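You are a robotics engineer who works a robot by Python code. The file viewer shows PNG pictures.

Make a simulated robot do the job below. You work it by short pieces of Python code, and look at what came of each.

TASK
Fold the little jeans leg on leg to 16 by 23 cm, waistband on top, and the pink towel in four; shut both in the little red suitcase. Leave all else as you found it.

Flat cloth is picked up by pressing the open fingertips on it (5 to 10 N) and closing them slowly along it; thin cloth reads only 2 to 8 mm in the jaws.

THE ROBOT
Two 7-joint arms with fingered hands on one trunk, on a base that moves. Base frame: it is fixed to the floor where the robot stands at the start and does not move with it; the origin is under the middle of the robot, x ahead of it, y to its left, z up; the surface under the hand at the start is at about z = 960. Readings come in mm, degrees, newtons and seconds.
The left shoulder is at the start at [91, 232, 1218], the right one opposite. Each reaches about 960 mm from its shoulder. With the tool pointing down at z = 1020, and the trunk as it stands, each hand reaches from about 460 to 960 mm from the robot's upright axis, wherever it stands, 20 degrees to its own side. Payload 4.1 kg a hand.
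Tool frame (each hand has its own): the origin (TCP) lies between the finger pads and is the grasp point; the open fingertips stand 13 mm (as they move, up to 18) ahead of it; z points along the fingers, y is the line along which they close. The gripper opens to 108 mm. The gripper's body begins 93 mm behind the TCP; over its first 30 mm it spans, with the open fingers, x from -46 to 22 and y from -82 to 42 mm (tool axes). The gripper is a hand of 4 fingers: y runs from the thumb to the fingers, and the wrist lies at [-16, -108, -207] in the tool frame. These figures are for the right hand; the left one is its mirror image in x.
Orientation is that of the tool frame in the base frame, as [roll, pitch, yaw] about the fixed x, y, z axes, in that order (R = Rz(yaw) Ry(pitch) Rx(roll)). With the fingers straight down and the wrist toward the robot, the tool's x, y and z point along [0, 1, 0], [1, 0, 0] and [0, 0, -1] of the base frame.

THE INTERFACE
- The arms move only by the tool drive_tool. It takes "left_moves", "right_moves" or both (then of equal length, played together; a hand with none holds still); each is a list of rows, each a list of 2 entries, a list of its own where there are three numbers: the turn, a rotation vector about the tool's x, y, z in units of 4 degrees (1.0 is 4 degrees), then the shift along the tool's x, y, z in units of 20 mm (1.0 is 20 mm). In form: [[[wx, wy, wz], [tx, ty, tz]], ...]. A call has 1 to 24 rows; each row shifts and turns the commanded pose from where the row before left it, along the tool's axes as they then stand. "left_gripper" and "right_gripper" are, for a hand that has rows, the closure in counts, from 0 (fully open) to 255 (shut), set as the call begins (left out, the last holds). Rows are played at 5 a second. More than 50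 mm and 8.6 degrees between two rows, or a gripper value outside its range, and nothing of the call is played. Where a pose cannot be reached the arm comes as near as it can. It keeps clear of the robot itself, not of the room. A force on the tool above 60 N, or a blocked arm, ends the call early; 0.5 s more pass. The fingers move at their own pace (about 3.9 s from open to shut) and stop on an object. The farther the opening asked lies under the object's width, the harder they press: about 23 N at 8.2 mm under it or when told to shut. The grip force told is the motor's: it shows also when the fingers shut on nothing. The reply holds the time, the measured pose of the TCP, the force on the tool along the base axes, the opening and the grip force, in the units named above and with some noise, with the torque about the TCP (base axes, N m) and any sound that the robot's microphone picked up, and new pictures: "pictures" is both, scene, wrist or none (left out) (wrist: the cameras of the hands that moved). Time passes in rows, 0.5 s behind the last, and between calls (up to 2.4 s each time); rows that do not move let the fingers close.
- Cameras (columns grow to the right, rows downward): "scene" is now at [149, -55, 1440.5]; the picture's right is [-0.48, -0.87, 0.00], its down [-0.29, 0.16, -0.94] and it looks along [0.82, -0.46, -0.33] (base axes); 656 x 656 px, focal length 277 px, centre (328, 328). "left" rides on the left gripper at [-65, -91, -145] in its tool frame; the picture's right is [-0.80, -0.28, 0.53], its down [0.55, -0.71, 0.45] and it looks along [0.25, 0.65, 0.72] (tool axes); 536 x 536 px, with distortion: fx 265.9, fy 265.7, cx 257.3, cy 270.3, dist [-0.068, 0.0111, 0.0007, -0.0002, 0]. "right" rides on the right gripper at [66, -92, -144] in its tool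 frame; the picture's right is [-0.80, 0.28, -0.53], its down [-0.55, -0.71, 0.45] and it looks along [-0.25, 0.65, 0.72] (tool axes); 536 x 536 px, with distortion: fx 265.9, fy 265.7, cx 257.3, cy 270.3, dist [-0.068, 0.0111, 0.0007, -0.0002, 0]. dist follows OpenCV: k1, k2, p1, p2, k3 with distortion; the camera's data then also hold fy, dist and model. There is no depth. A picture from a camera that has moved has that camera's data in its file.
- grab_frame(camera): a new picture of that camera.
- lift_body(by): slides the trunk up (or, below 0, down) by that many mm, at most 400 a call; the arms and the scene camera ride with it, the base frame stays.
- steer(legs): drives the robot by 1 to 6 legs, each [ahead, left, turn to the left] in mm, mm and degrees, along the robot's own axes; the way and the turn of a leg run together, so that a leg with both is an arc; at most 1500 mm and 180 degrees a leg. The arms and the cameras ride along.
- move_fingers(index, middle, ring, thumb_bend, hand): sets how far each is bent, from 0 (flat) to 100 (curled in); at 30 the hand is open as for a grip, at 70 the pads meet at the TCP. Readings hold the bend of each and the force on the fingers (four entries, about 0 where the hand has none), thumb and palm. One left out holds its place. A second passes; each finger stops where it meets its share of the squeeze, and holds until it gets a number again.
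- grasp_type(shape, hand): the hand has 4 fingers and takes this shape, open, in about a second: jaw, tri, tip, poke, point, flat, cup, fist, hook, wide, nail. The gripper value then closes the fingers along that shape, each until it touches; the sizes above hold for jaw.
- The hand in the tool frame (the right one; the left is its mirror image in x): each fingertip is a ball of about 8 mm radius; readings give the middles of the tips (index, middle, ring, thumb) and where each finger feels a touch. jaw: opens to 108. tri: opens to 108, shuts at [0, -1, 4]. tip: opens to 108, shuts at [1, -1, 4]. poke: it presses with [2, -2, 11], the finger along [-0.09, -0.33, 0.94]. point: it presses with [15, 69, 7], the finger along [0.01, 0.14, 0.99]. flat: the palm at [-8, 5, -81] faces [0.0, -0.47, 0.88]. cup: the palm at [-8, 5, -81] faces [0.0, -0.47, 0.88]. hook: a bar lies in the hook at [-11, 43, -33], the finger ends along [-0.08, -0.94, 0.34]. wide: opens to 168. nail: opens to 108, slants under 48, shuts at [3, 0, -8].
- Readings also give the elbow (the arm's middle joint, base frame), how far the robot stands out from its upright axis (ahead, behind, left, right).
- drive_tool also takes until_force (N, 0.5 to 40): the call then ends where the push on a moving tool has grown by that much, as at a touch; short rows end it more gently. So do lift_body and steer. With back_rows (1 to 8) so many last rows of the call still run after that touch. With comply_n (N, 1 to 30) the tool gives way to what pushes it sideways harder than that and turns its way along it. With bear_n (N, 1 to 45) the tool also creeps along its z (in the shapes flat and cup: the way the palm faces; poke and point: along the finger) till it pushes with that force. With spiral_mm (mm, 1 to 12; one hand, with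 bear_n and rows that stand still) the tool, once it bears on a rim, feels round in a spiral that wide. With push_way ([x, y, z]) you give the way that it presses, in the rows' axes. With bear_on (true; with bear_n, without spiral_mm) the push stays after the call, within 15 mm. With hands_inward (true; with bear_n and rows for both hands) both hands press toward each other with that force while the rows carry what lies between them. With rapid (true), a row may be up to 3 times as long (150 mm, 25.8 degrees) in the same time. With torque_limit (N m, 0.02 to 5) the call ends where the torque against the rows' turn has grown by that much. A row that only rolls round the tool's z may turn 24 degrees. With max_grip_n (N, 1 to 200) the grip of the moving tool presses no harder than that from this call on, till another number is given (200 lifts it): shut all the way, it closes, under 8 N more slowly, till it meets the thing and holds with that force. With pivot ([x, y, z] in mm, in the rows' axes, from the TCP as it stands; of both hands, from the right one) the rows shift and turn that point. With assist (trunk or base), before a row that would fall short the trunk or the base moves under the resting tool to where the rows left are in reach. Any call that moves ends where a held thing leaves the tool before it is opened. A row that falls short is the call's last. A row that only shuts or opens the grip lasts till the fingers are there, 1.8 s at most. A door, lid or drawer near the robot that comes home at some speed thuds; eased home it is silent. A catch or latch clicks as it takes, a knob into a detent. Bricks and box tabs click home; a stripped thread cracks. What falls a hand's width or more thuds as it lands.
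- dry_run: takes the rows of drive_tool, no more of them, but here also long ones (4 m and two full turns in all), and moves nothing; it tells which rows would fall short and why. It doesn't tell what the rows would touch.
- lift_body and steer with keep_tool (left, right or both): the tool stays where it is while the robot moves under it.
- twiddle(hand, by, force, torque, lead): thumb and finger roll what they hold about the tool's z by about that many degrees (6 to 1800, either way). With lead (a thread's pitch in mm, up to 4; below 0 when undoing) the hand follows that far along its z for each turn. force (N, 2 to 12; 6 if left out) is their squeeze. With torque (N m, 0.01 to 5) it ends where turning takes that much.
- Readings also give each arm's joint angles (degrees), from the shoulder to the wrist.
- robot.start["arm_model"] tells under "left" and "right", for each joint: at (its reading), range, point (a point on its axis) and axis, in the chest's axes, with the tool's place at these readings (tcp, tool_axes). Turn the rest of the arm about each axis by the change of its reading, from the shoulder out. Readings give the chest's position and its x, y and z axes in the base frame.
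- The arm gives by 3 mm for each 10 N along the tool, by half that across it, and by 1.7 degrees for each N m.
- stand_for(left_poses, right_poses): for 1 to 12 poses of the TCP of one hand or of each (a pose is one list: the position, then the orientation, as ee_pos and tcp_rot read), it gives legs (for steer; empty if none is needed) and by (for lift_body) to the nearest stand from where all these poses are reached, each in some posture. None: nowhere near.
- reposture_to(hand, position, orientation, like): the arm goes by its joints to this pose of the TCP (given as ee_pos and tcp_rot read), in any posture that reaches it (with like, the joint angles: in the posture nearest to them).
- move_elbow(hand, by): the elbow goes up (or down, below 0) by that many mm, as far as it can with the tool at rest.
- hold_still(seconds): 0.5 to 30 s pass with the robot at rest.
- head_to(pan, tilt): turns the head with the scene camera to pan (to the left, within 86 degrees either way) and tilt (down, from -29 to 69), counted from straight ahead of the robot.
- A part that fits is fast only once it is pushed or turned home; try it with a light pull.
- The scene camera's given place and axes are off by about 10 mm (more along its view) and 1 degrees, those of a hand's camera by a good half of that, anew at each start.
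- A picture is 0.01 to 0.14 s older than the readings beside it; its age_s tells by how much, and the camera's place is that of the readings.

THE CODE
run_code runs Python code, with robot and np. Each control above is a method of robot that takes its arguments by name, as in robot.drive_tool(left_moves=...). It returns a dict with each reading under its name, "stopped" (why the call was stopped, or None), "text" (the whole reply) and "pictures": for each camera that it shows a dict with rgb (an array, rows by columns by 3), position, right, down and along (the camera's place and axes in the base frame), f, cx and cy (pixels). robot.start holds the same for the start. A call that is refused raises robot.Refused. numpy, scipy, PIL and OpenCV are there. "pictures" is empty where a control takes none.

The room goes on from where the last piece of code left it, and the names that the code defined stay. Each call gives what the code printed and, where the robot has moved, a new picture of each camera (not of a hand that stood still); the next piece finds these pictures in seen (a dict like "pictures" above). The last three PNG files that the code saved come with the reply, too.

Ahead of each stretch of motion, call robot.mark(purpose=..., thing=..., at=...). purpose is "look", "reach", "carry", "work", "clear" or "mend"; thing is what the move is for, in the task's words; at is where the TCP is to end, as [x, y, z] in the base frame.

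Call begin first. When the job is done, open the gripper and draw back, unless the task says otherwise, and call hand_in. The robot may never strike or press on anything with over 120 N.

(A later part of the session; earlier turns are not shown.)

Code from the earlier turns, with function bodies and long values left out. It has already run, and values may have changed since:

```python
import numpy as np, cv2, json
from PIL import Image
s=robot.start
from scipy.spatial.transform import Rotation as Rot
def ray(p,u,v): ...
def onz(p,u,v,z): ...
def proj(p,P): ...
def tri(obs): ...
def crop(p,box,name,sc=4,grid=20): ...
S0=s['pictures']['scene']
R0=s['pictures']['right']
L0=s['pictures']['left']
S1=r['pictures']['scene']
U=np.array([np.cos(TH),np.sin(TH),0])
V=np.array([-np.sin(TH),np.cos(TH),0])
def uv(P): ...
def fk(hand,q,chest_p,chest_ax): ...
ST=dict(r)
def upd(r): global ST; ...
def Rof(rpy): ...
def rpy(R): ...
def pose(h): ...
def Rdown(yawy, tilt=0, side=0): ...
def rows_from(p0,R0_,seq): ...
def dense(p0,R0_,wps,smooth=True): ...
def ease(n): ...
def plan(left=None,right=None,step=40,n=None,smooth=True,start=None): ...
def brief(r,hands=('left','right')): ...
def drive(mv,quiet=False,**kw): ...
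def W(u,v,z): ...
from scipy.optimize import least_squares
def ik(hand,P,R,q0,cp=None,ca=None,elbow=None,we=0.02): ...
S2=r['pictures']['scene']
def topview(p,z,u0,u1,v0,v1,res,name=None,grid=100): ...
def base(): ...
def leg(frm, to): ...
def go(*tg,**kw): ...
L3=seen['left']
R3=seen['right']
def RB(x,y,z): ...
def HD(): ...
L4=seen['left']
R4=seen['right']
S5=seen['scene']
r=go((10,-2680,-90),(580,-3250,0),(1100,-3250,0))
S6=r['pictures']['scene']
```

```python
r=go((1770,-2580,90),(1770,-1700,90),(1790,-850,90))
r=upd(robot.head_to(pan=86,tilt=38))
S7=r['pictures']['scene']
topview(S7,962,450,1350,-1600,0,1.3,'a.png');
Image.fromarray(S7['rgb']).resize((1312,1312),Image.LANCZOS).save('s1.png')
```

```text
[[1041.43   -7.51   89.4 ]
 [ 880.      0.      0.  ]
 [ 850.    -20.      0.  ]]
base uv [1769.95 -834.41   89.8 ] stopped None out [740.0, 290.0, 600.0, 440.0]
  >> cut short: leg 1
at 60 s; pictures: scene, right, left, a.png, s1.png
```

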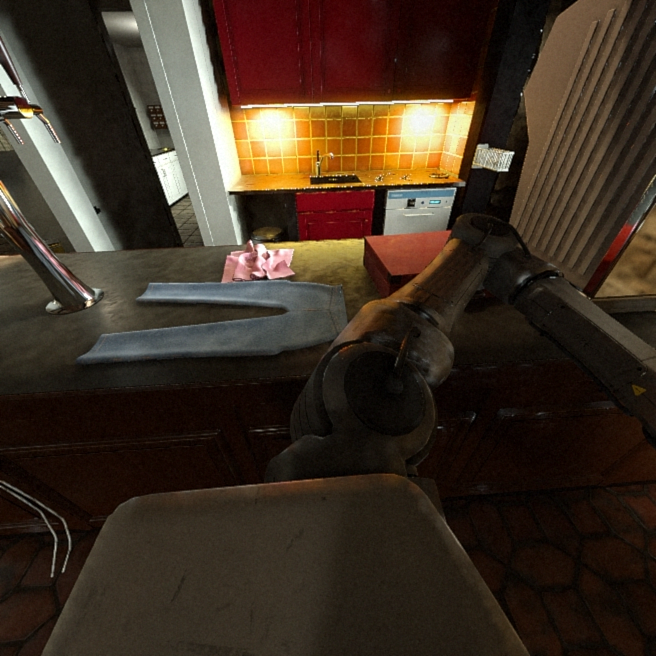

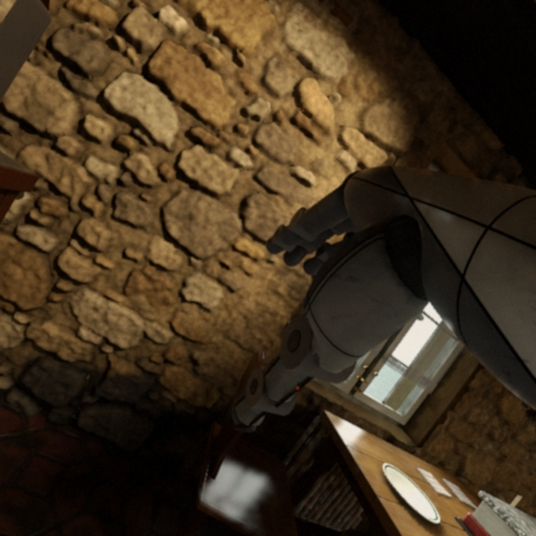

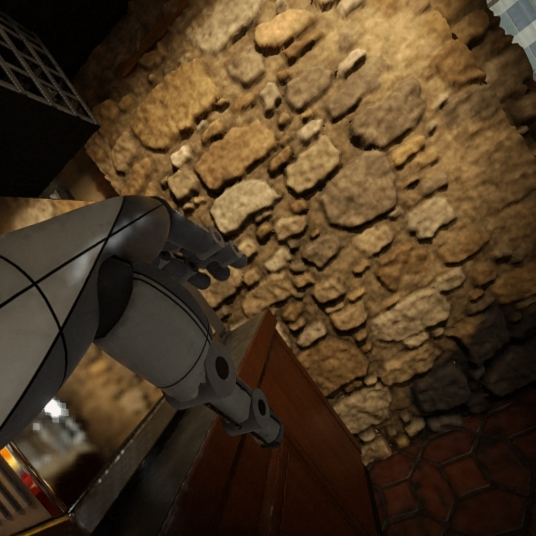

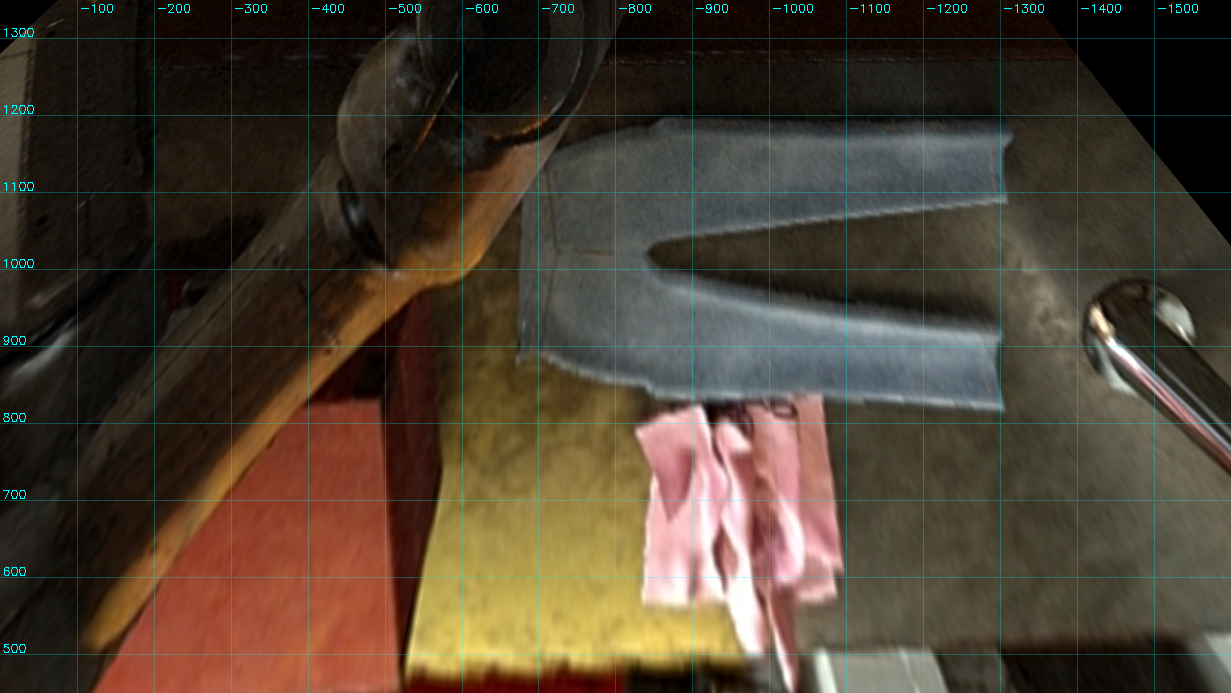

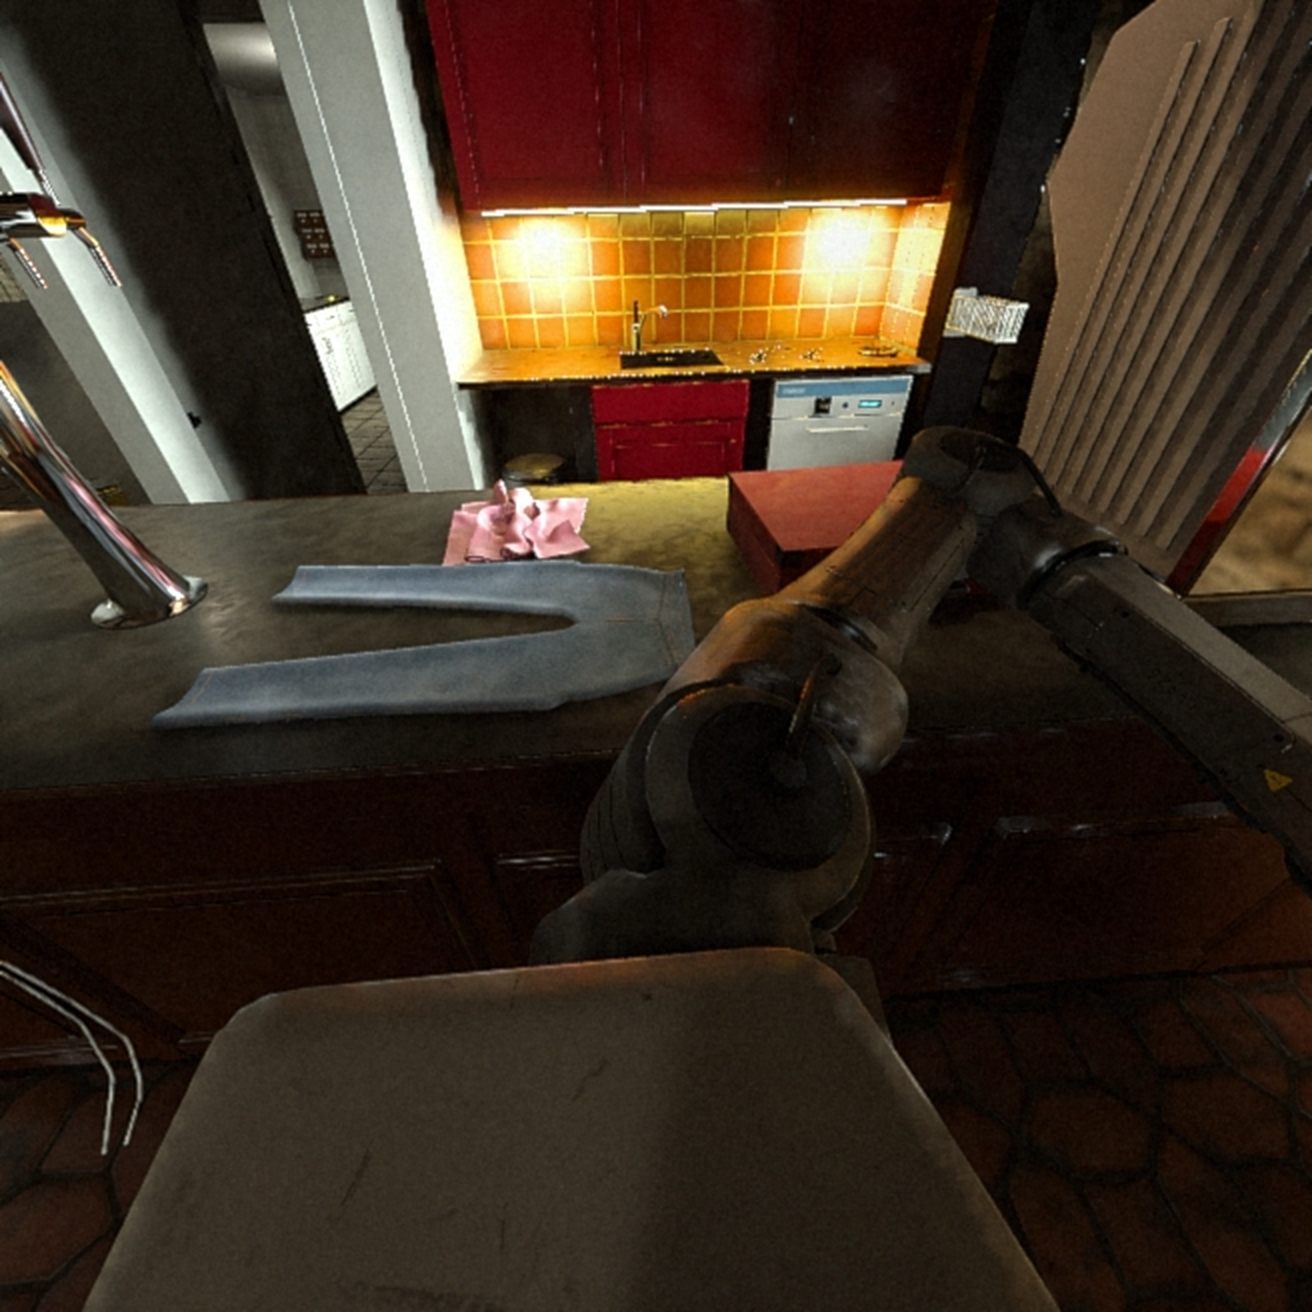

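```python
r=upd(robot.head_to(pan=-15,tilt=40))
r=go((1780,-620,180))
S8=r['pictures']['scene']
crop(S8,(230,180,600,400),'a.png',4)
```

```text
[[ 160.99 -176.14   90.2 ]]
base uv [1782.09 -617.15  180.7 ] stopped None out [740.0, 290.0, 600.0, 440.0]
  >> cut short: leg 1
at 67 s; pictures: scene, right, left, a.png
```

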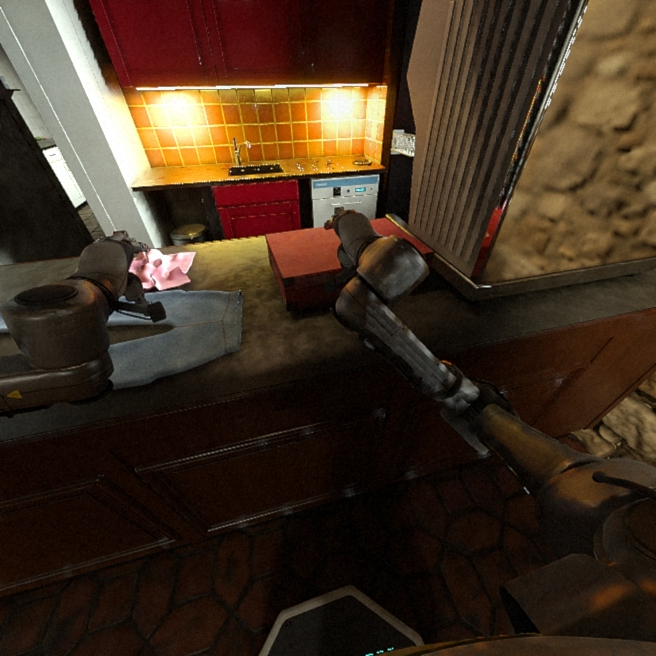

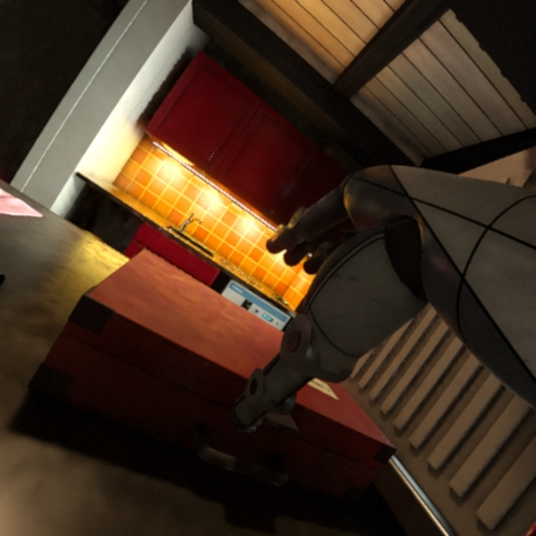

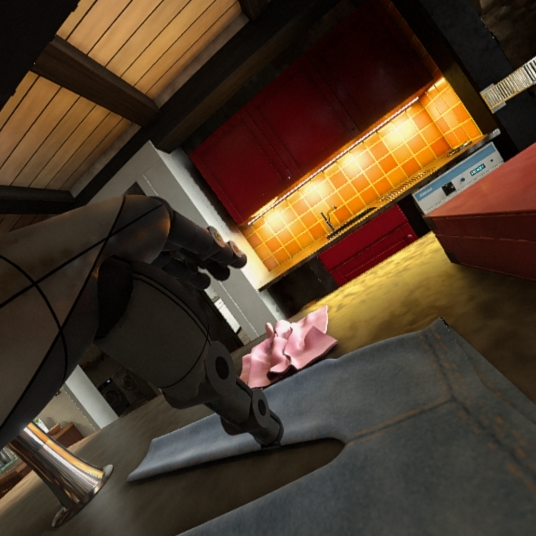

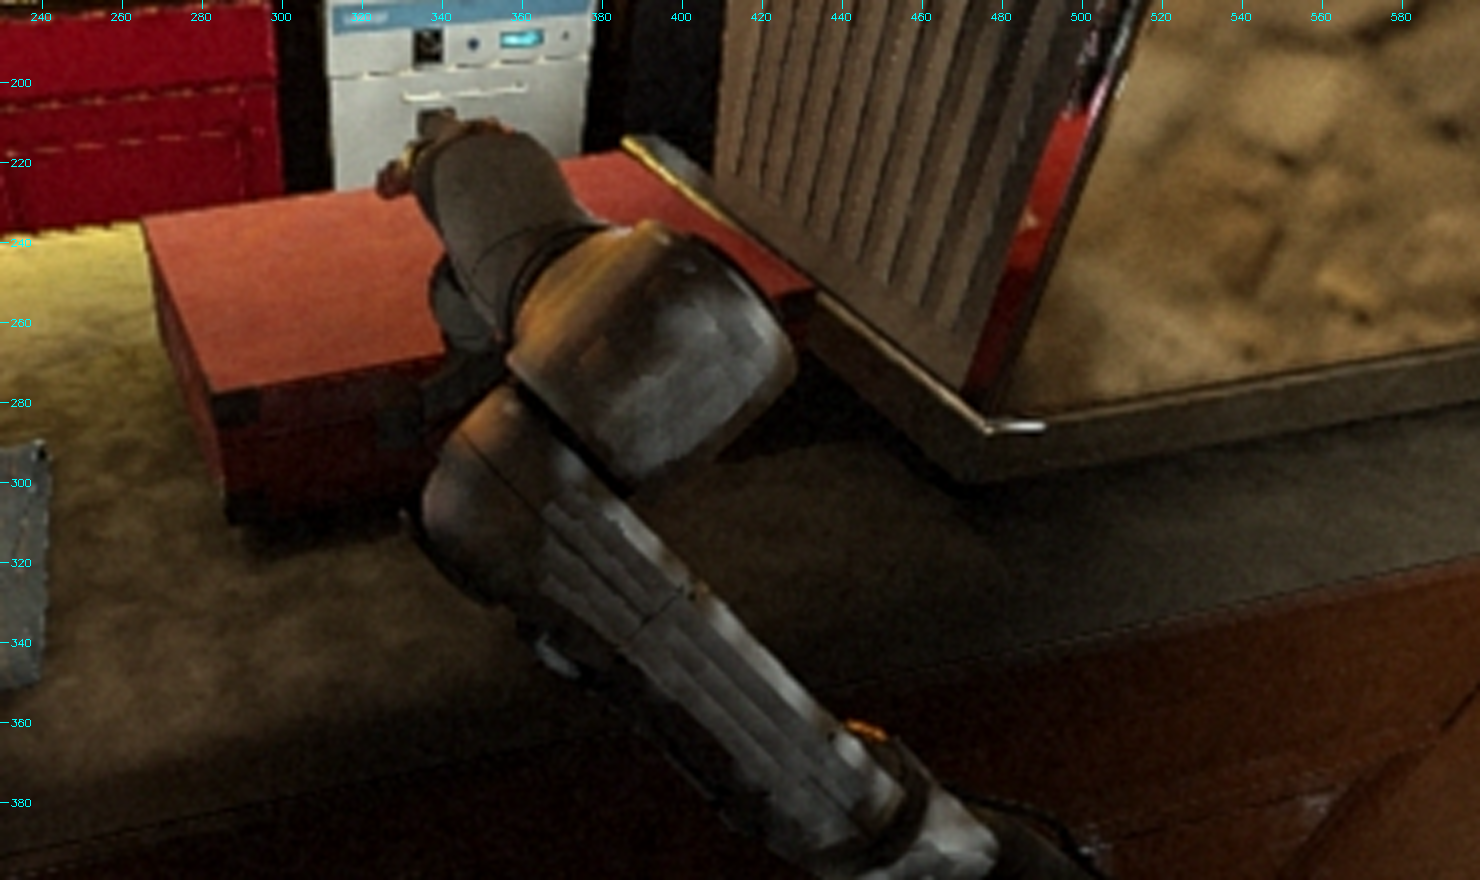

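```python
def grab(cam,n=1):
    ps=[robot.grab_frame(camera=cam) for _ in range(n)]
    ps=[p['pictures'][cam] if 'pictures' in p else p for p in ps]
    p=dict(ps[-1]);p['rgbf']=np.mean([q['rgb'].astype(float) for q in ps],0);p['rgb']=p['rgbf'].round().astype(np.uint8)
    return p
def bright(p,g=0.5,k=1.0):
    q=dict(p);a=p.get('rgbf',p['rgb']).astype(float)
    q['rgb']=(255*np.clip(k*a/255,0,1)**g).astype(np.uint8);return q
R8=grab('right',6);L8=grab('left',2);S8=grab('scene',4)
print(ST['clock'],robot.grab_frame(camera='right').get('clock'))
crop(bright(R8,.55,2.5),(10,240,410,536),'a.png',4)
```

```text
66.9 None
at 67 s; pictures: a.png
```

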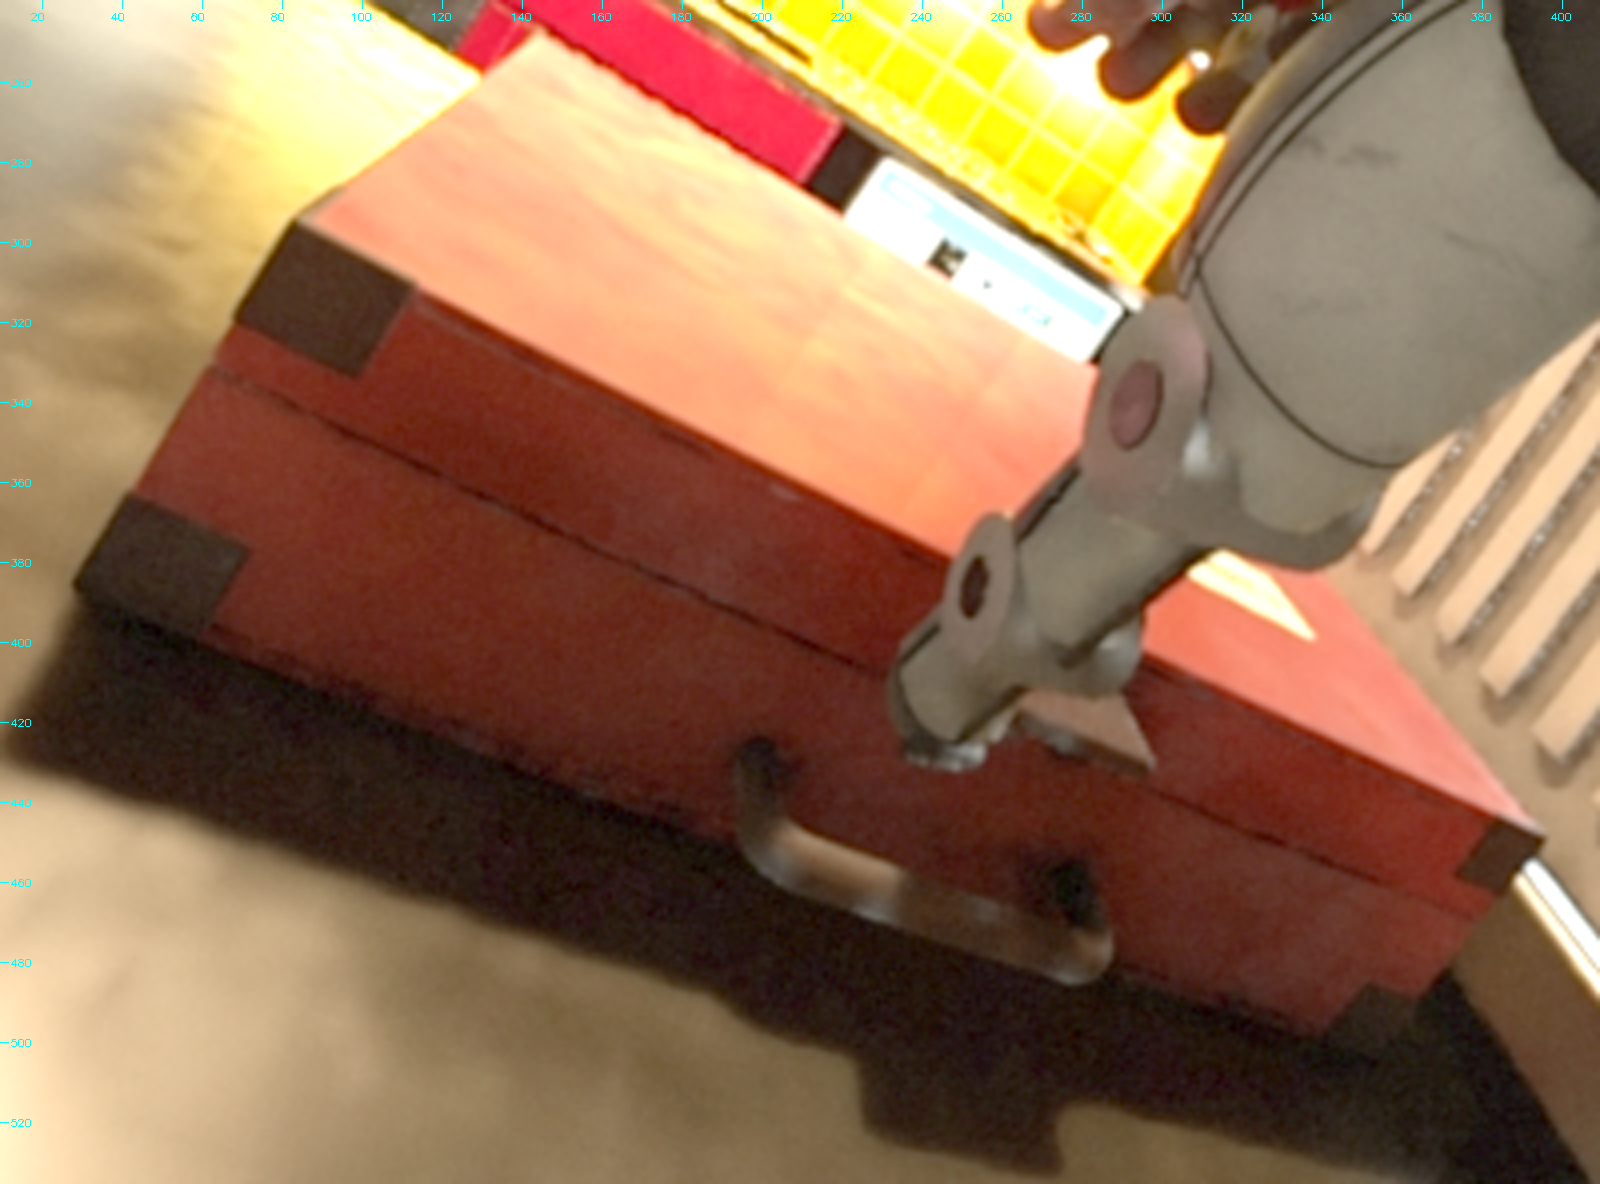

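```python
crop(bright(L8,.6,1.5),(110,130,536,536),'a.png',3)
crop(bright(S7,.7,1.2),(60,220,460,380),'b.png',4)
crop(bright(L4,.7,1.2),(100,190,536,536),'c.png',3)
```

```text
at 67 s; pictures: a.png, b.png, c.png
```

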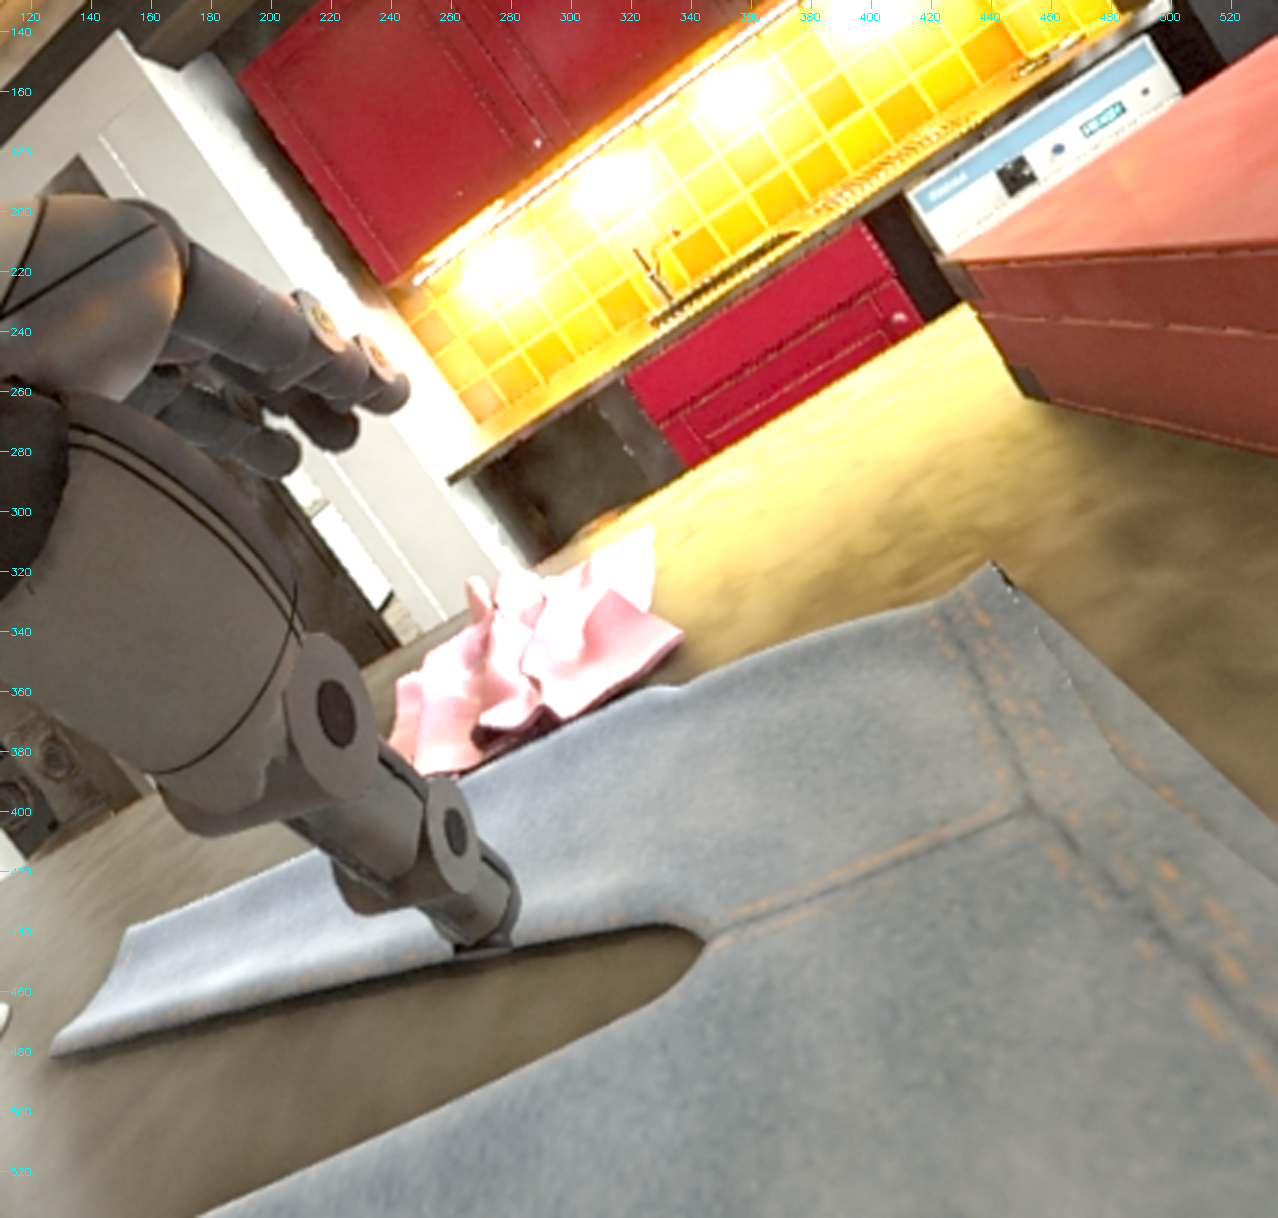

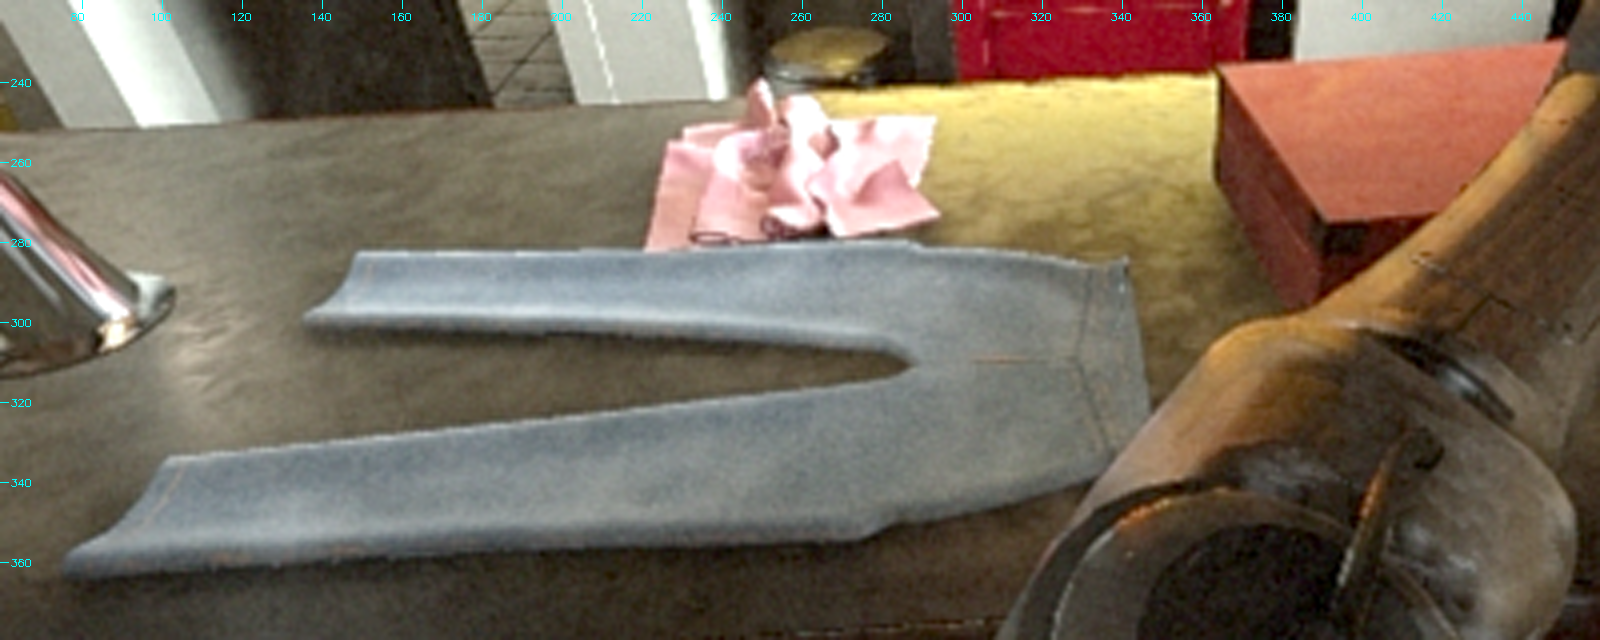

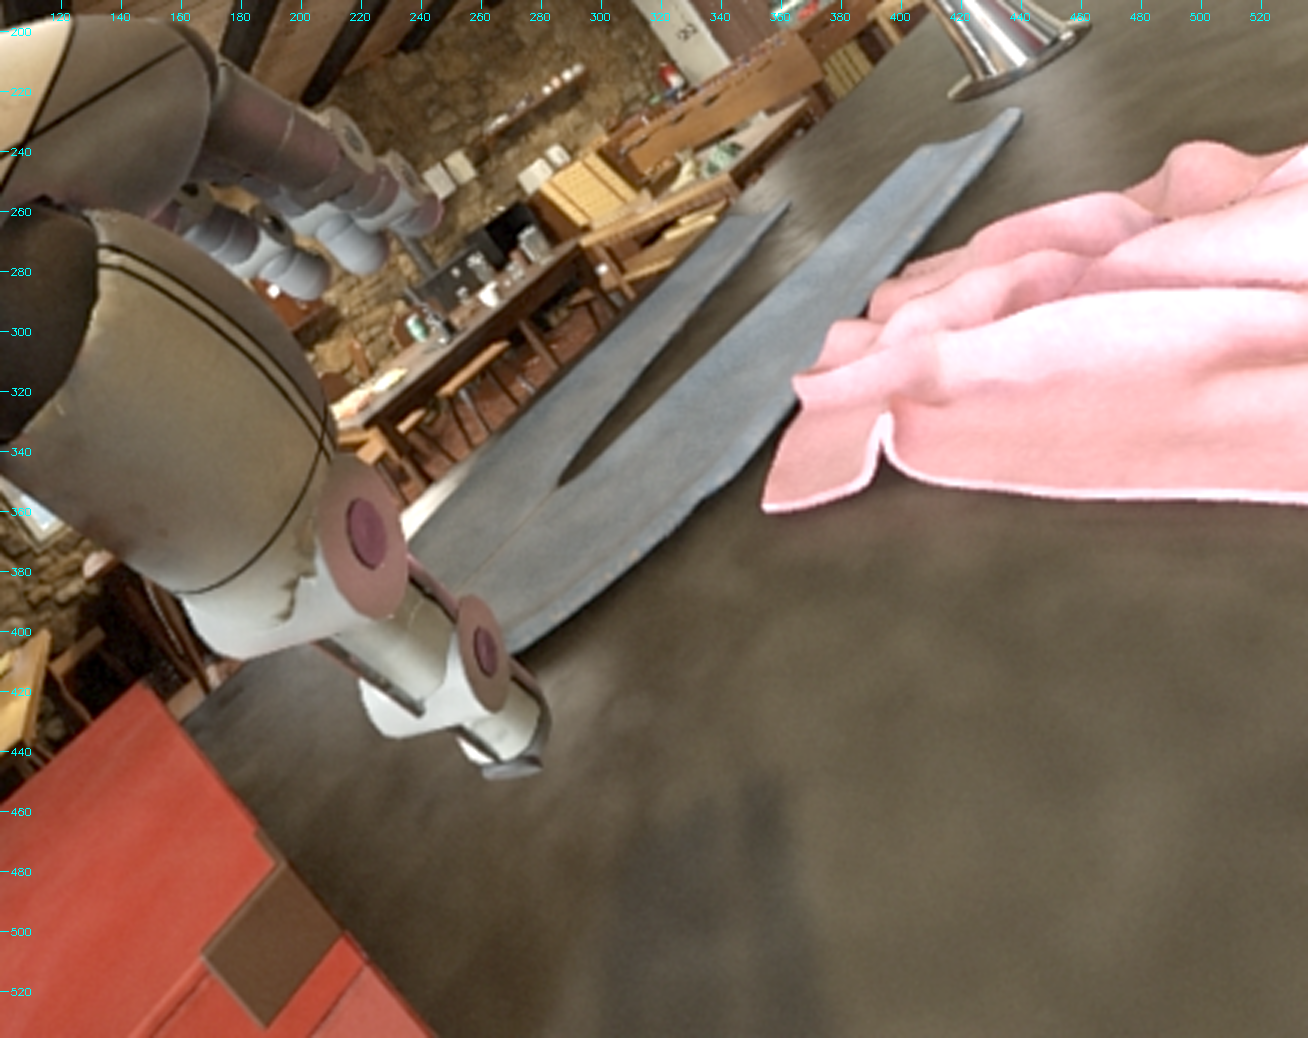

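```python
CAL={'scene':np.zeros(6),'left':np.zeros(6),'right':np.zeros(6)}
def camname(p):
    if 'dist' not in p or p['dist'] is None: return 'scene'
    return p['cam']
for p in (R0,R3,R4,R8):p['cam']='right'
for p in (L0,L3,L4,L8):p['cam']='left'
def fix(p,c=None,cam=None):
    if p.get('fixed'):return p
    c=CAL[cam or camname(p)] if c is None else c
    M=np.stack([p['right'],p['down'],p['along']],1)
    q=dict(p);q['position']=np.array(p['position'])+M@c[:3]
    M2=M@Rot.from_rotvec(np.radians(c[3:])).as_matrix()
    q['right'],q['down'],q['along']=M2.T;q['fixed']=True
    return q
def tipw(st,h,i): return np.array(st[h+'_ee_pos'])+Rof(st[h+'_tcp_rot'])@np.array(st[h+'_fingertips'][i])
known=[(L0,tipw(s,'left',0),237,258,2),(L0,tipw(s,'left',1),219,269.5,2),(L0,tipw(s,'left',2),199,278,2),(L0,tipw(s,'left',3),270,436,4),
(R0,tipw(s,'right',0),273,244,2),(R0,tipw(s,'right',1),291,257,2),(R0,tipw(s,'right',2),311,264,2),(R0,tipw(s,'right',3),244,418,4),
(S0,tipw(s,'right',3),486,363,1.5),(S0,tipw(s,'right',0),426.3,343.3,1.5),(S0,tipw(s,'left',3),157,355,1.5),(S1,tipw(s,'right',3),297.5,280,1.5),(S1,tipw(s,'right',0),244.5,274,1.5)]
boxobs=[('HM','t',S0,352.5,397.5),('HJ','t',S0,509,375.5),('FM','t',S0,328.5,349.5),('FJ','t',S0,444.5,337.5),
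('HM','t',S1,187.5,347.5),('HJ','t',S1,326,288.5),('FM','t',S1,146,306),('FJ','t',S1,270.5,267),
('HM','t',R0,154,204.5),('HJ','t',R0,368.5,427.5),('FM','t',R0,261,157),
('FJ','t',R8,85.5,294),('FM','t',R8,394.5,448),('HJ','t',R8,143.5,246.5),('FJ','b',R8,29,385),('FJ','s',R8,63,330),('FM','s',R8,378,469),
('HJ','t',S8,265,233.5),('FJ','t',S8,282.5,277),('FM','t',S8,432.5,250.5),('FJ','b',S8,286,309.5),
('HJ','t',S7,364,236),('FJ','t',S7,390,274.5),('HJ','t',L8,424.5,216.5),('HJ','b',L8,451,261),('HJ','s',L8,435,233.5),('FJ','t',L4,147.5,416.5),('HJ','t',L4,192.5,476.5),
('HM','s',S0,353,411.5),('HJ','s',S0,507,389),('HJ','b',S0,503.5,409)]
free={'towelA':[(S0,560.5,386.5),(S1,363,288),(R0,414,489.5),(L8,337,340.5),(S7,294.5,273),(L4,354,359.5)],
'towelB':[(S1,416.5,309),(L8,327,304.5),(S7,293.5,248),(L3,313,260)],
'crotch':[(S0,511.5,356),(S1,330,272),(R0,430.5,403.5),(L8,345,443),(S7,288,310),(L4,286,351)],
'yoke':[(R0,403,372),(L8,452,399.5),(S7,328.5,308.5)],
'waistA':[(R0,379,391),(L8,441,317),(S7,341,283.5),(S8,240,289.5)]}
def corner(b,n,l):
    cu,cv,yaw,L,D,zt,zs,zb=b;a=np.radians(yaw)
    eu=np.array([np.cos(a),np.sin(a)]);ev=np.array([-np.sin(a),np.cos(a)])
    c=np.array([cu,cv])+eu*D/2*(1 if n[0]=='F' else -1)+ev*L/2*(1 if n[1]=='M' else -1)
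    return W(c[0],c[1],{'t':zt,'s':zs,'b':zb}[l])
names=list(free)
def res(x,show=False):
    C={'scene':x[0:6],'left':x[6:12],'right':x[12:18]};b=x[18:26];F=x[26:].reshape(-1,3);e=[]
    for k,sg in(('scene',(8,8,12,.8,.8,.8)),('left',(5,5,7,.5,.5,.5)),('right',(5,5,7,.5,.5,.5))):e+=list(C[k]/np.array(sg))
    for p,P,u,v,sg in known:
        d=proj(fix(p,C[camname(p)]),P)[0]-(u,v);e+=list(d/sg)
        if show:print('tip',camname(p),d)
    for n,l,p,u,v in boxobs:
        d=proj(fix(p,C[camname(p)]),corner(b,n,l))[0]-(u,v);e+=list(d/1.)
        if show:print(n,l,camname(p),d)
    for i,n in enumerate(names):
        for p,u,v in free[n]:
            d=proj(fix(p,C[camname(p)]),F[i])[0]-(u,v);e+=list(d/1.5)
            if show:print(n,camname(p),d)
    return np.array(e)
x0=np.concatenate([np.zeros(18),[860,-350,6,450,280,1060,1030,960],np.concatenate([tri(free[n])[0] for n in names])])
so=least_squares(res,x0,loss='soft_l1');res(so.x,True)
x=so.x;CAL={'scene':x[0:6],'left':x[6:12],'right':x[12:18]};BOX=x[18:26];print(CAL,BOX)
for i,n in enumerate(names):print(n,uv(x[26+3*i:29+3*i]))
for n in('HM','HJ','FM','FJ'):print(n,uv(corner(BOX,n,'t')))
```

```text
tip left [ 0.54 -0.43]
tip left [1.28 1.26]
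tip left [1.3  1.57]
tip left [-3.31 -8.63]
tip right [-0.14  0.74]
tip right [-0.06 -1.43]
tip right [-0.38  2.33]
tip right [ 0.55 -7.48]
tip scene [-0.35  0.8 ]
tip scene [-0.27  0.94]
tip scene [-0.11 -0.9 ]
tip scene [ 0.45 -0.12]
tip scene [1.01 0.06]
HM t scene [0.9  0.54]
HJ t scene [0.47 0.71]
FM t scene [-0.52  0.09]
FJ t scene [-0.12  0.02]
HM t scene [-0.22  0.81]
HJ t scene [ 0.61 -0.01]
FM t scene [-0.32  0.18]
FJ t scene [ 1.3  -0.13]
HM t right [0.51 0.18]
HJ t right [ 0.09 -0.16]
FM t right [ 0.2  -1.17]
FJ t right [-0.97  0.18]
FM t right [0.02 0.31]
HJ t right [0.83 1.41]
FJ b right [ 0.5  -0.11]
FJ s right [-0.35 -0.23]
FM s right [-0.18  0.12]
HJ t scene [-0.35  0.31]
FJ t scene [-0.48 -0.83]
FM t scene [-0.29 -0.6 ]
FJ b scene [ 0.67 -0.25]
HJ t scene [-0.15 -0.02]
FJ t scene [ 0.17 -0.81]
HJ t left [-0.94 -0.67]
HJ b left [1.4  0.55]
HJ s left [-0.29 -0.19]
FJ t left [-1.3  -0.11]
HJ t left [0.26 0.06]
HM s scene [0.22 0.25]
HJ s scene [-0.36 -0.2 ]
HJ b scene [-1.3  -0.45]
towelA scene [ 0.31 -0.12]
towelA scene [1.04 0.02]
towelA right [-0.14 -0.17]
towelA left [0.81 0.09]
towelA scene [0.05 0.17]
towelA left [-0.13 -0.55]
towelB scene [ 0.31 -0.02]
towelB left [ 0.26 -0.3 ]
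towelB scene [0.06 0.59]
towelB left [-0.1  -0.25]
crotch scene [-0.13  0.26]
crotch scene [-0.14  0.63]
crotch right [-0.94  0.1 ]
crotch left [-0.71  0.01]
crotch scene [-0.79 -0.63]
crotch left [-1.44  0.92]
yoke right [-1.19 -1.31]
yoke left [-0.18 -0.01]
yoke scene [-1.34 -0.57]
waistA right [2.23 2.15]
waistA left [1.12 0.18]
waistA scene [-0.    0.35]
waistA scene [ 0.55 -0.57]
{'scene': array([  3.6 ,   1.33, -16.49,  -0.01,  -0.44,   1.02]), 'left': array([ 7.35, -0.13,  6.16, -0.04, -0.16,  0.21]), 'right': array([-6.41,  8.82,  6.38, -0.35,  0.6 ,  0.46])} [ 859.94 -345.21    3.61  438.02  294.98 1064.18 1025.14  961.06]
towelA [ 790.62 -827.03  966.99]
towelB [ 551.96 -835.51  961.86]
crotch [1015.32 -844.88  965.44]
yoke [1017.28 -728.64  962.98]
waistA [ 895.13 -673.76  971.62]
HM [ 698.96 -135.91 1064.18]
HJ [ 726.51 -573.06 1064.18]
FM [ 993.36 -117.36 1064.18]
FJ [1020.91 -554.5  1064.18]
at 67 s; pictures: none, as the robot has not moved
```

```python
a=np.radians(BOX[2]);EU=U*np.cos(a)+V*np.sin(a);EV=-U*np.sin(a)+V*np.cos(a);CC=W(BOX[0],BOX[1],0)
def cs(P): P=np.array(P)-CC;return np.array([P@EU,P@EV,P[2]])
def CW(a,b,z): return CC+EU*a+EV*b+np.array([0,0,z])
def onplane(p,u,v,P0,n):
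    o,d=ray(p,u,v);return o+d*((P0-o)@n)/(d@n)
R8f=fix(R8);D2=BOX[4]/2
for n,q in [('tab base r',(291,414.5)),('post l',(200.5,429)),('post r',(276,461))]:
    print(n,cs(onplane(R8f,*q,CW(D2,0,0),EU)))
for z in(1030,1035,1040):
    print(z,[cs(onz(R8f,*q,z)) for q in[(297.5,430),(265,417),(291,414.5)]])
for z in(990,995,1000):
    print(z,[cs(onz(R8f,*q,z)) for q in[(205,456),(280,480)]])
crop(bright(R8,.55,3.5),(180,380,320,500),'a.png',8)
print(uv(R8f['position']),cs(R8f['position']))
print('machine',uv(onz(fix(S8),468,303,961)),uv(tri([(fix(S8),476,286),(fix(S7),577,297)])[0]))
```

```text
tab base r [ 147.49   33.71 1047.51]
post l [147.49 -51.18 987.95]
post r [147.49  58.96 983.86]
1030 [array([ 142.69,   60.35, 1030.  ]), array([ 144.82,    8.5 , 1030.  ]), array([ 114.97,   62.37, 1030.  ])]
1035 [array([ 151.05,   52.24, 1035.  ]), array([ 153.1 ,    2.12, 1035.  ]), array([ 124.26,   54.19, 1035.  ])]
1040 [array([ 159.4 ,   44.12, 1040.  ]), array([ 161.38,   -4.25, 1040.  ]), array([ 133.54,   46.  , 1040.  ])]
990 [array([182.67, -48.71, 990.  ]), array([180.65,  47.48, 990.  ])]
995 [array([188.19, -52.21, 995.  ]), array([186.23,  41.43, 995.  ])]
1000 [array([ 193.72,  -55.71, 1000.  ]), array([ 191.8 ,   35.37, 1000.  ])]
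[1261.51 -501.13 1178.58] [ 390.97 -180.87 1178.58]
machine [1131.99  -62.78  961.  ] [1032.36   38.41  947.11]
at 67 s; pictures: a.png
```

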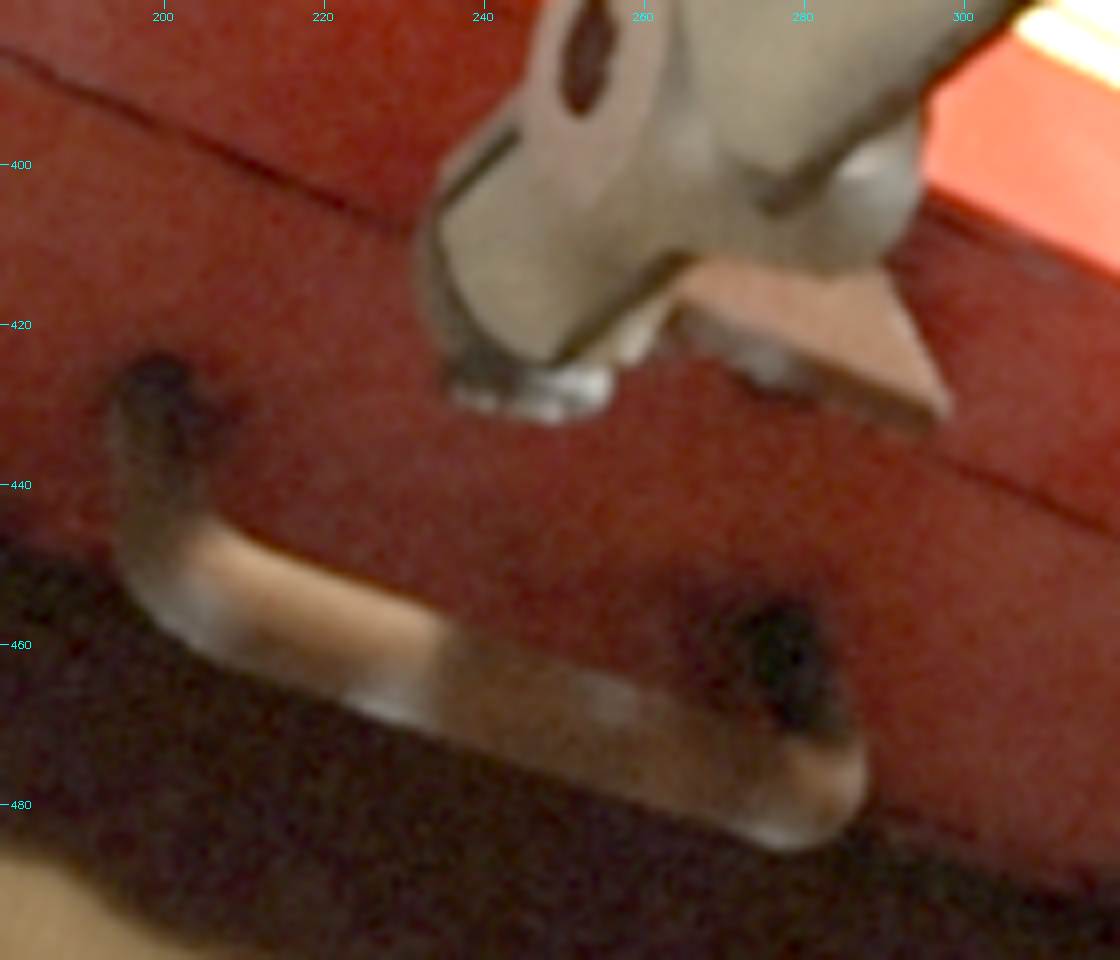

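```python
print([cs(onz(R8f,*q,1049)) for q in[(297.5,430),(265,417),(290,413)]])
# base outline: robot-frame triangulation from L3 and S8
def inrobot(p,b):
    x,y,h=b;Rz=Rot.from_euler('z',-h,degrees=True).as_matrix();q=dict(p)
    q['position']=Rz@(p['position']-np.array([x,y,0]))
    for k in('right','down','along'):q[k]=Rz@p[k]
    return q
a1=inrobot(fix(L3),[-83,-292,-66]);a2=inrobot(fix(S8),ST['robot x, y, heading'])
print('base corners',tri([(a1,433,490),(a2,277,615)]),tri([(a1,502,462),(a2,349,587)]))
print('rack corner',uv(tri([(fix(S2),313,97),(fix(R4),364,55)])[0]),tri([(fix(S2),313,97),(fix(R4),364,55)])[1])
def chest(b,lift):
    u,v,ph=b;h=np.radians(ph-20.6)
    return W(u,v,1192.8+lift),[[np.cos(h),np.sin(h),0],[-np.sin(h),np.cos(h),0],[0,0,1]]
mx=0
for q4 in range(2,145,6):
    t,Q,pts=fk('right',[40,40,0,q4,0,0,0],[0,0,0],np.eye(3));print(q4,round(np.linalg.norm(pts[5]-pts[1])),end='; ')
HZ=BOX[6];HA=-BOX[4]/2-1.5
AZ=np.degrees(np.arctan2(-EU[1],-EU[0]))
def lidpt(th,a,z,b=0):
    t=np.radians(th);da,dz=a-HA,z-HZ
    return CW(HA+da*np.cos(t)-dz*np.sin(t),b,HZ+da*np.sin(t)+dz*np.cos(t))
print()
for b,lift in [((1590,-600,190),150),((1590,-560,205),150),((1590,-500,215),200),((1590,-480,225),220)]:
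    cp,ca=chest(b,lift);q=np.array(ST['right_joint angles']);print(b,lift)
    for th,tl in [(0,60),(30,48),(60,35),(90,20),(105,15),(110,15)]:
        P=lidpt(th,164,1046,-6)
        q,e,pts=ik('right',P,Rdown(AZ,tl),q,cp,ca)
        print('  ',th,q.round(),round(e,1),'elb',uv(pts[3]).round(),'wr',uv(pts[5]).round())
```

```text
[array([ 174.44,   29.51, 1049.  ]), array([ 176.29,  -15.72, 1049.  ]), array([ 148.08,   30.71, 1049.  ])]
base corners (array([262.09, 123.15, 158.25]), [np.float64(5.74711812780115), np.float64(5.747118127801206)]) (array([ 263.32, -114.6 ,  153.79]), [np.float64(3.3234466347698643), np.float64(3.32344663476989)])
rack corner [  748.67 -1362.61  1818.58] [np.float64(3.867423374562644), np.float64(3.8674233745626627)]
2 717; 8 719; 14 718; 20 716; 26 712; 32 706; 38 698; 44 688; 50 676; 56 663; 62 647; 68 630; 74 612; 80 591; 86 569; 92 546; 98 521; 104 495; 110 467; 116 438; 122 409; 128 378; 134 346; 140 314; 
(1590, -600, 190) 150
   0 [ -6.  63. -41. 117. -74. -58. 123.] 0.0 elb [1435.  -48. 1153.] wr [1256. -310. 1056.]
   30 [ 12.  83. -40. 137. -27. -62. 104.] 0.0 elb [1354.  -20. 1290.] wr [1196. -314. 1258.]
   60 [ 46.  82. -42. 124.  22. -60.  77.] 0.0 elb [1261.  -60. 1344.] wr [1056. -323. 1414.]
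   90 [ 72.  61. -48.  81.  49. -63.  44.] 0.0 elb [1139. -182. 1364.] wr [ 862. -335. 1496.]
   105 [ 84.  45. -52.  44.  58. -57.  24.] 0.0 elb [1092. -296. 1392.] wr [ 767. -341. 1494.]
   110 [ 94.  37. -82.  21.  90. -45.  13.] 4.1 elb [1085. -365. 1427.] wr [ 747. -343. 1482.]
(1590, -560, 205) 150
   0 [-22.  68. -37. 122. -74. -74. 125.] 0.0 elb [1357.  -26. 1195.] wr [1256. -310. 1056.]
   30 [-30.  92.  -9. 142. -33. -71. 115.] 0.0 elb [1302.  -11. 1355.] wr [1196. -314. 1258.]
   60 [-18. 107.   8. 129.  17. -55.  99.] 0.0 elb [1254.  -49. 1450.] wr [1056. -323. 1414.]
   90 [-44. 143.  20.  89.  66. -21.  84.] 0.0 elb [1175. -220. 1579.] wr [ 862. -335. 1496.]
   105 [-65. 146.  45.  68.  90. -27.  53.] 25.3 elb [1127. -248. 1526.] wr [ 795. -333. 1490.]
   110 [-65. 146.  42.  68.  87. -23.  58.] 48.9 elb [1127. -247. 1525.] wr [ 795. -328. 1479.]
(1590, -500, 215) 200
   0 [-22.  64. -45. 117. -76. -87. 126.] 0.0 elb [1285.  -22. 1217.] wr [1256. -310. 1056.]
   30 [-27.  92. -27. 143. -40. -86. 122.] 0.0 elb [1210.  -10. 1395.] wr [1196. -314. 1258.]
   60 [-27.  92.  14. 135.  10. -67.  94.] 0.0 elb [1201.  -16. 1415.] wr [1056. -323. 1414.]
   90 [-45. 127.  23.  98.  49. -34.  93.] 0.0 elb [1134. -147. 1583.] wr [ 862. -335. 1496.]
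   105 [-64. 141.  33.  72.  82. -24.  68.] 0.0 elb [1086. -237. 1571.] wr [ 767. -341. 1494.]
   110 [-65. 146.  27.  67.  90. -18.  65.] 10.4 elb [1078. -266. 1570.] wr [ 753. -340. 1484.]
(1590, -480, 225) 220
   0 [-29.  63. -45. 115. -75. -95. 131.] 0.0 elb [1239.  -39. 1247.] wr [1256. -310. 1056.]
   30 [-50.  86. -12. 142. -46. -89. 125.] 0.0 elb [1193.  -19. 1414.] wr [1196. -314. 1258.]
   60 [-53.  83.  34. 137.   4. -67.  96.] 0.0 elb [1198.  -16. 1426.] wr [1056. -323. 1414.]
   90 [-49. 105.  36. 104.  44. -49.  81.] 0.0 elb [1112. -103. 1521.] wr [ 862. -335. 1496.]
   105 [-62. 123.  35.  81.  66. -31.  74.] 0.0 elb [1070. -194. 1566.] wr [ 767. -341. 1494.]
   110 [-65. 130.  30.  73.  74. -24.  72.] 0.0 elb [1056. -233. 1571.] wr [ 742. -342. 1484.]
at 67 s; pictures: none, as the robot has not moved
```

```python
Rt=Rdown(AZ,60)
TH_OFF=np.array([-2,-30,3.])
def tcp_for_thumb(P,R): 
    o=TH_OFF.copy();o[0]=0
    return P-R@o
pre=tcp_for_thumb(lidpt(0,228,1024,-8),Rt);print(uv(pre))
robot.mark(purpose="reach",thing="the lid's tab of the little red suitcase",at=list(pre))
mv=plan(right=[(pre,Rt)],step=25);print(robot.dry_run(**mv)['text'])
r=drive(mv,right_gripper=151)
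r=upd(robot.lift_body(by=220,keep_tool='right'));brief(r)
```

```text
[1075.61 -339.63 1051.48]
every row is in reach
right fingertips at the last pose, as now bent (base frame): [[852.0, -695.0, 1102.0], [857.0, -677.0, 1103.0], [866.0, -661.0, 1105.0], [917.0, -698.0, 998.0]]
t 69.5 stopped: None base [1451.0, -1204.7, 160.1] out [740.0, 290.0, 600.0, 470.0]
  right uv [1075.6 -340.1 1052.2] rot [119.9, -0.1, -107.1] F [1.7, -0.9, -0.2] w 44.3 gf 0.1 ff [0.0, 0.1, 0.1, 0.1, 0.1, 0.1] q [15.6, 26.4, -12.0, 116.2, -17.7, -35.2, 42.8] elb [1572. -222.  869.]
  >> right joints allow a turn about the tool's z of: [50.0, -320.0]
t 73.2 stopped: None base [1451.0, -1204.7, 160.1] out [740.0, 290.0, 600.0, 360.0]
  left uv [1103.2 -817.  1368.9] rot [135.2, 0.2, -109.7] F [-0.1, -0.6, -0.3] w 107.7 gf 0.1 ff [0.0, 0.1, 0.0, 0.0, 0.0, 0.0] q [72.5, 69.2, -77.5, 130.6, 0.5, -75.9, 99.5] elb [ 1448. -1146.  1443.]
  right uv [1075.7 -340.3 1051.3] rot [119.9, -0.1, -107.1] F [1.3, 0.1, 0.1] w 44.3 gf 0.0 ff [0.0, 0.1, 0.1, 0.1, 0.1, 0.0] q [5.4, 3.4, 0.5, 89.2, -27.7, 3.5, 31.4] elb [1642. -357. 1035.]
at 73 s; pictures: scene, right, left
```

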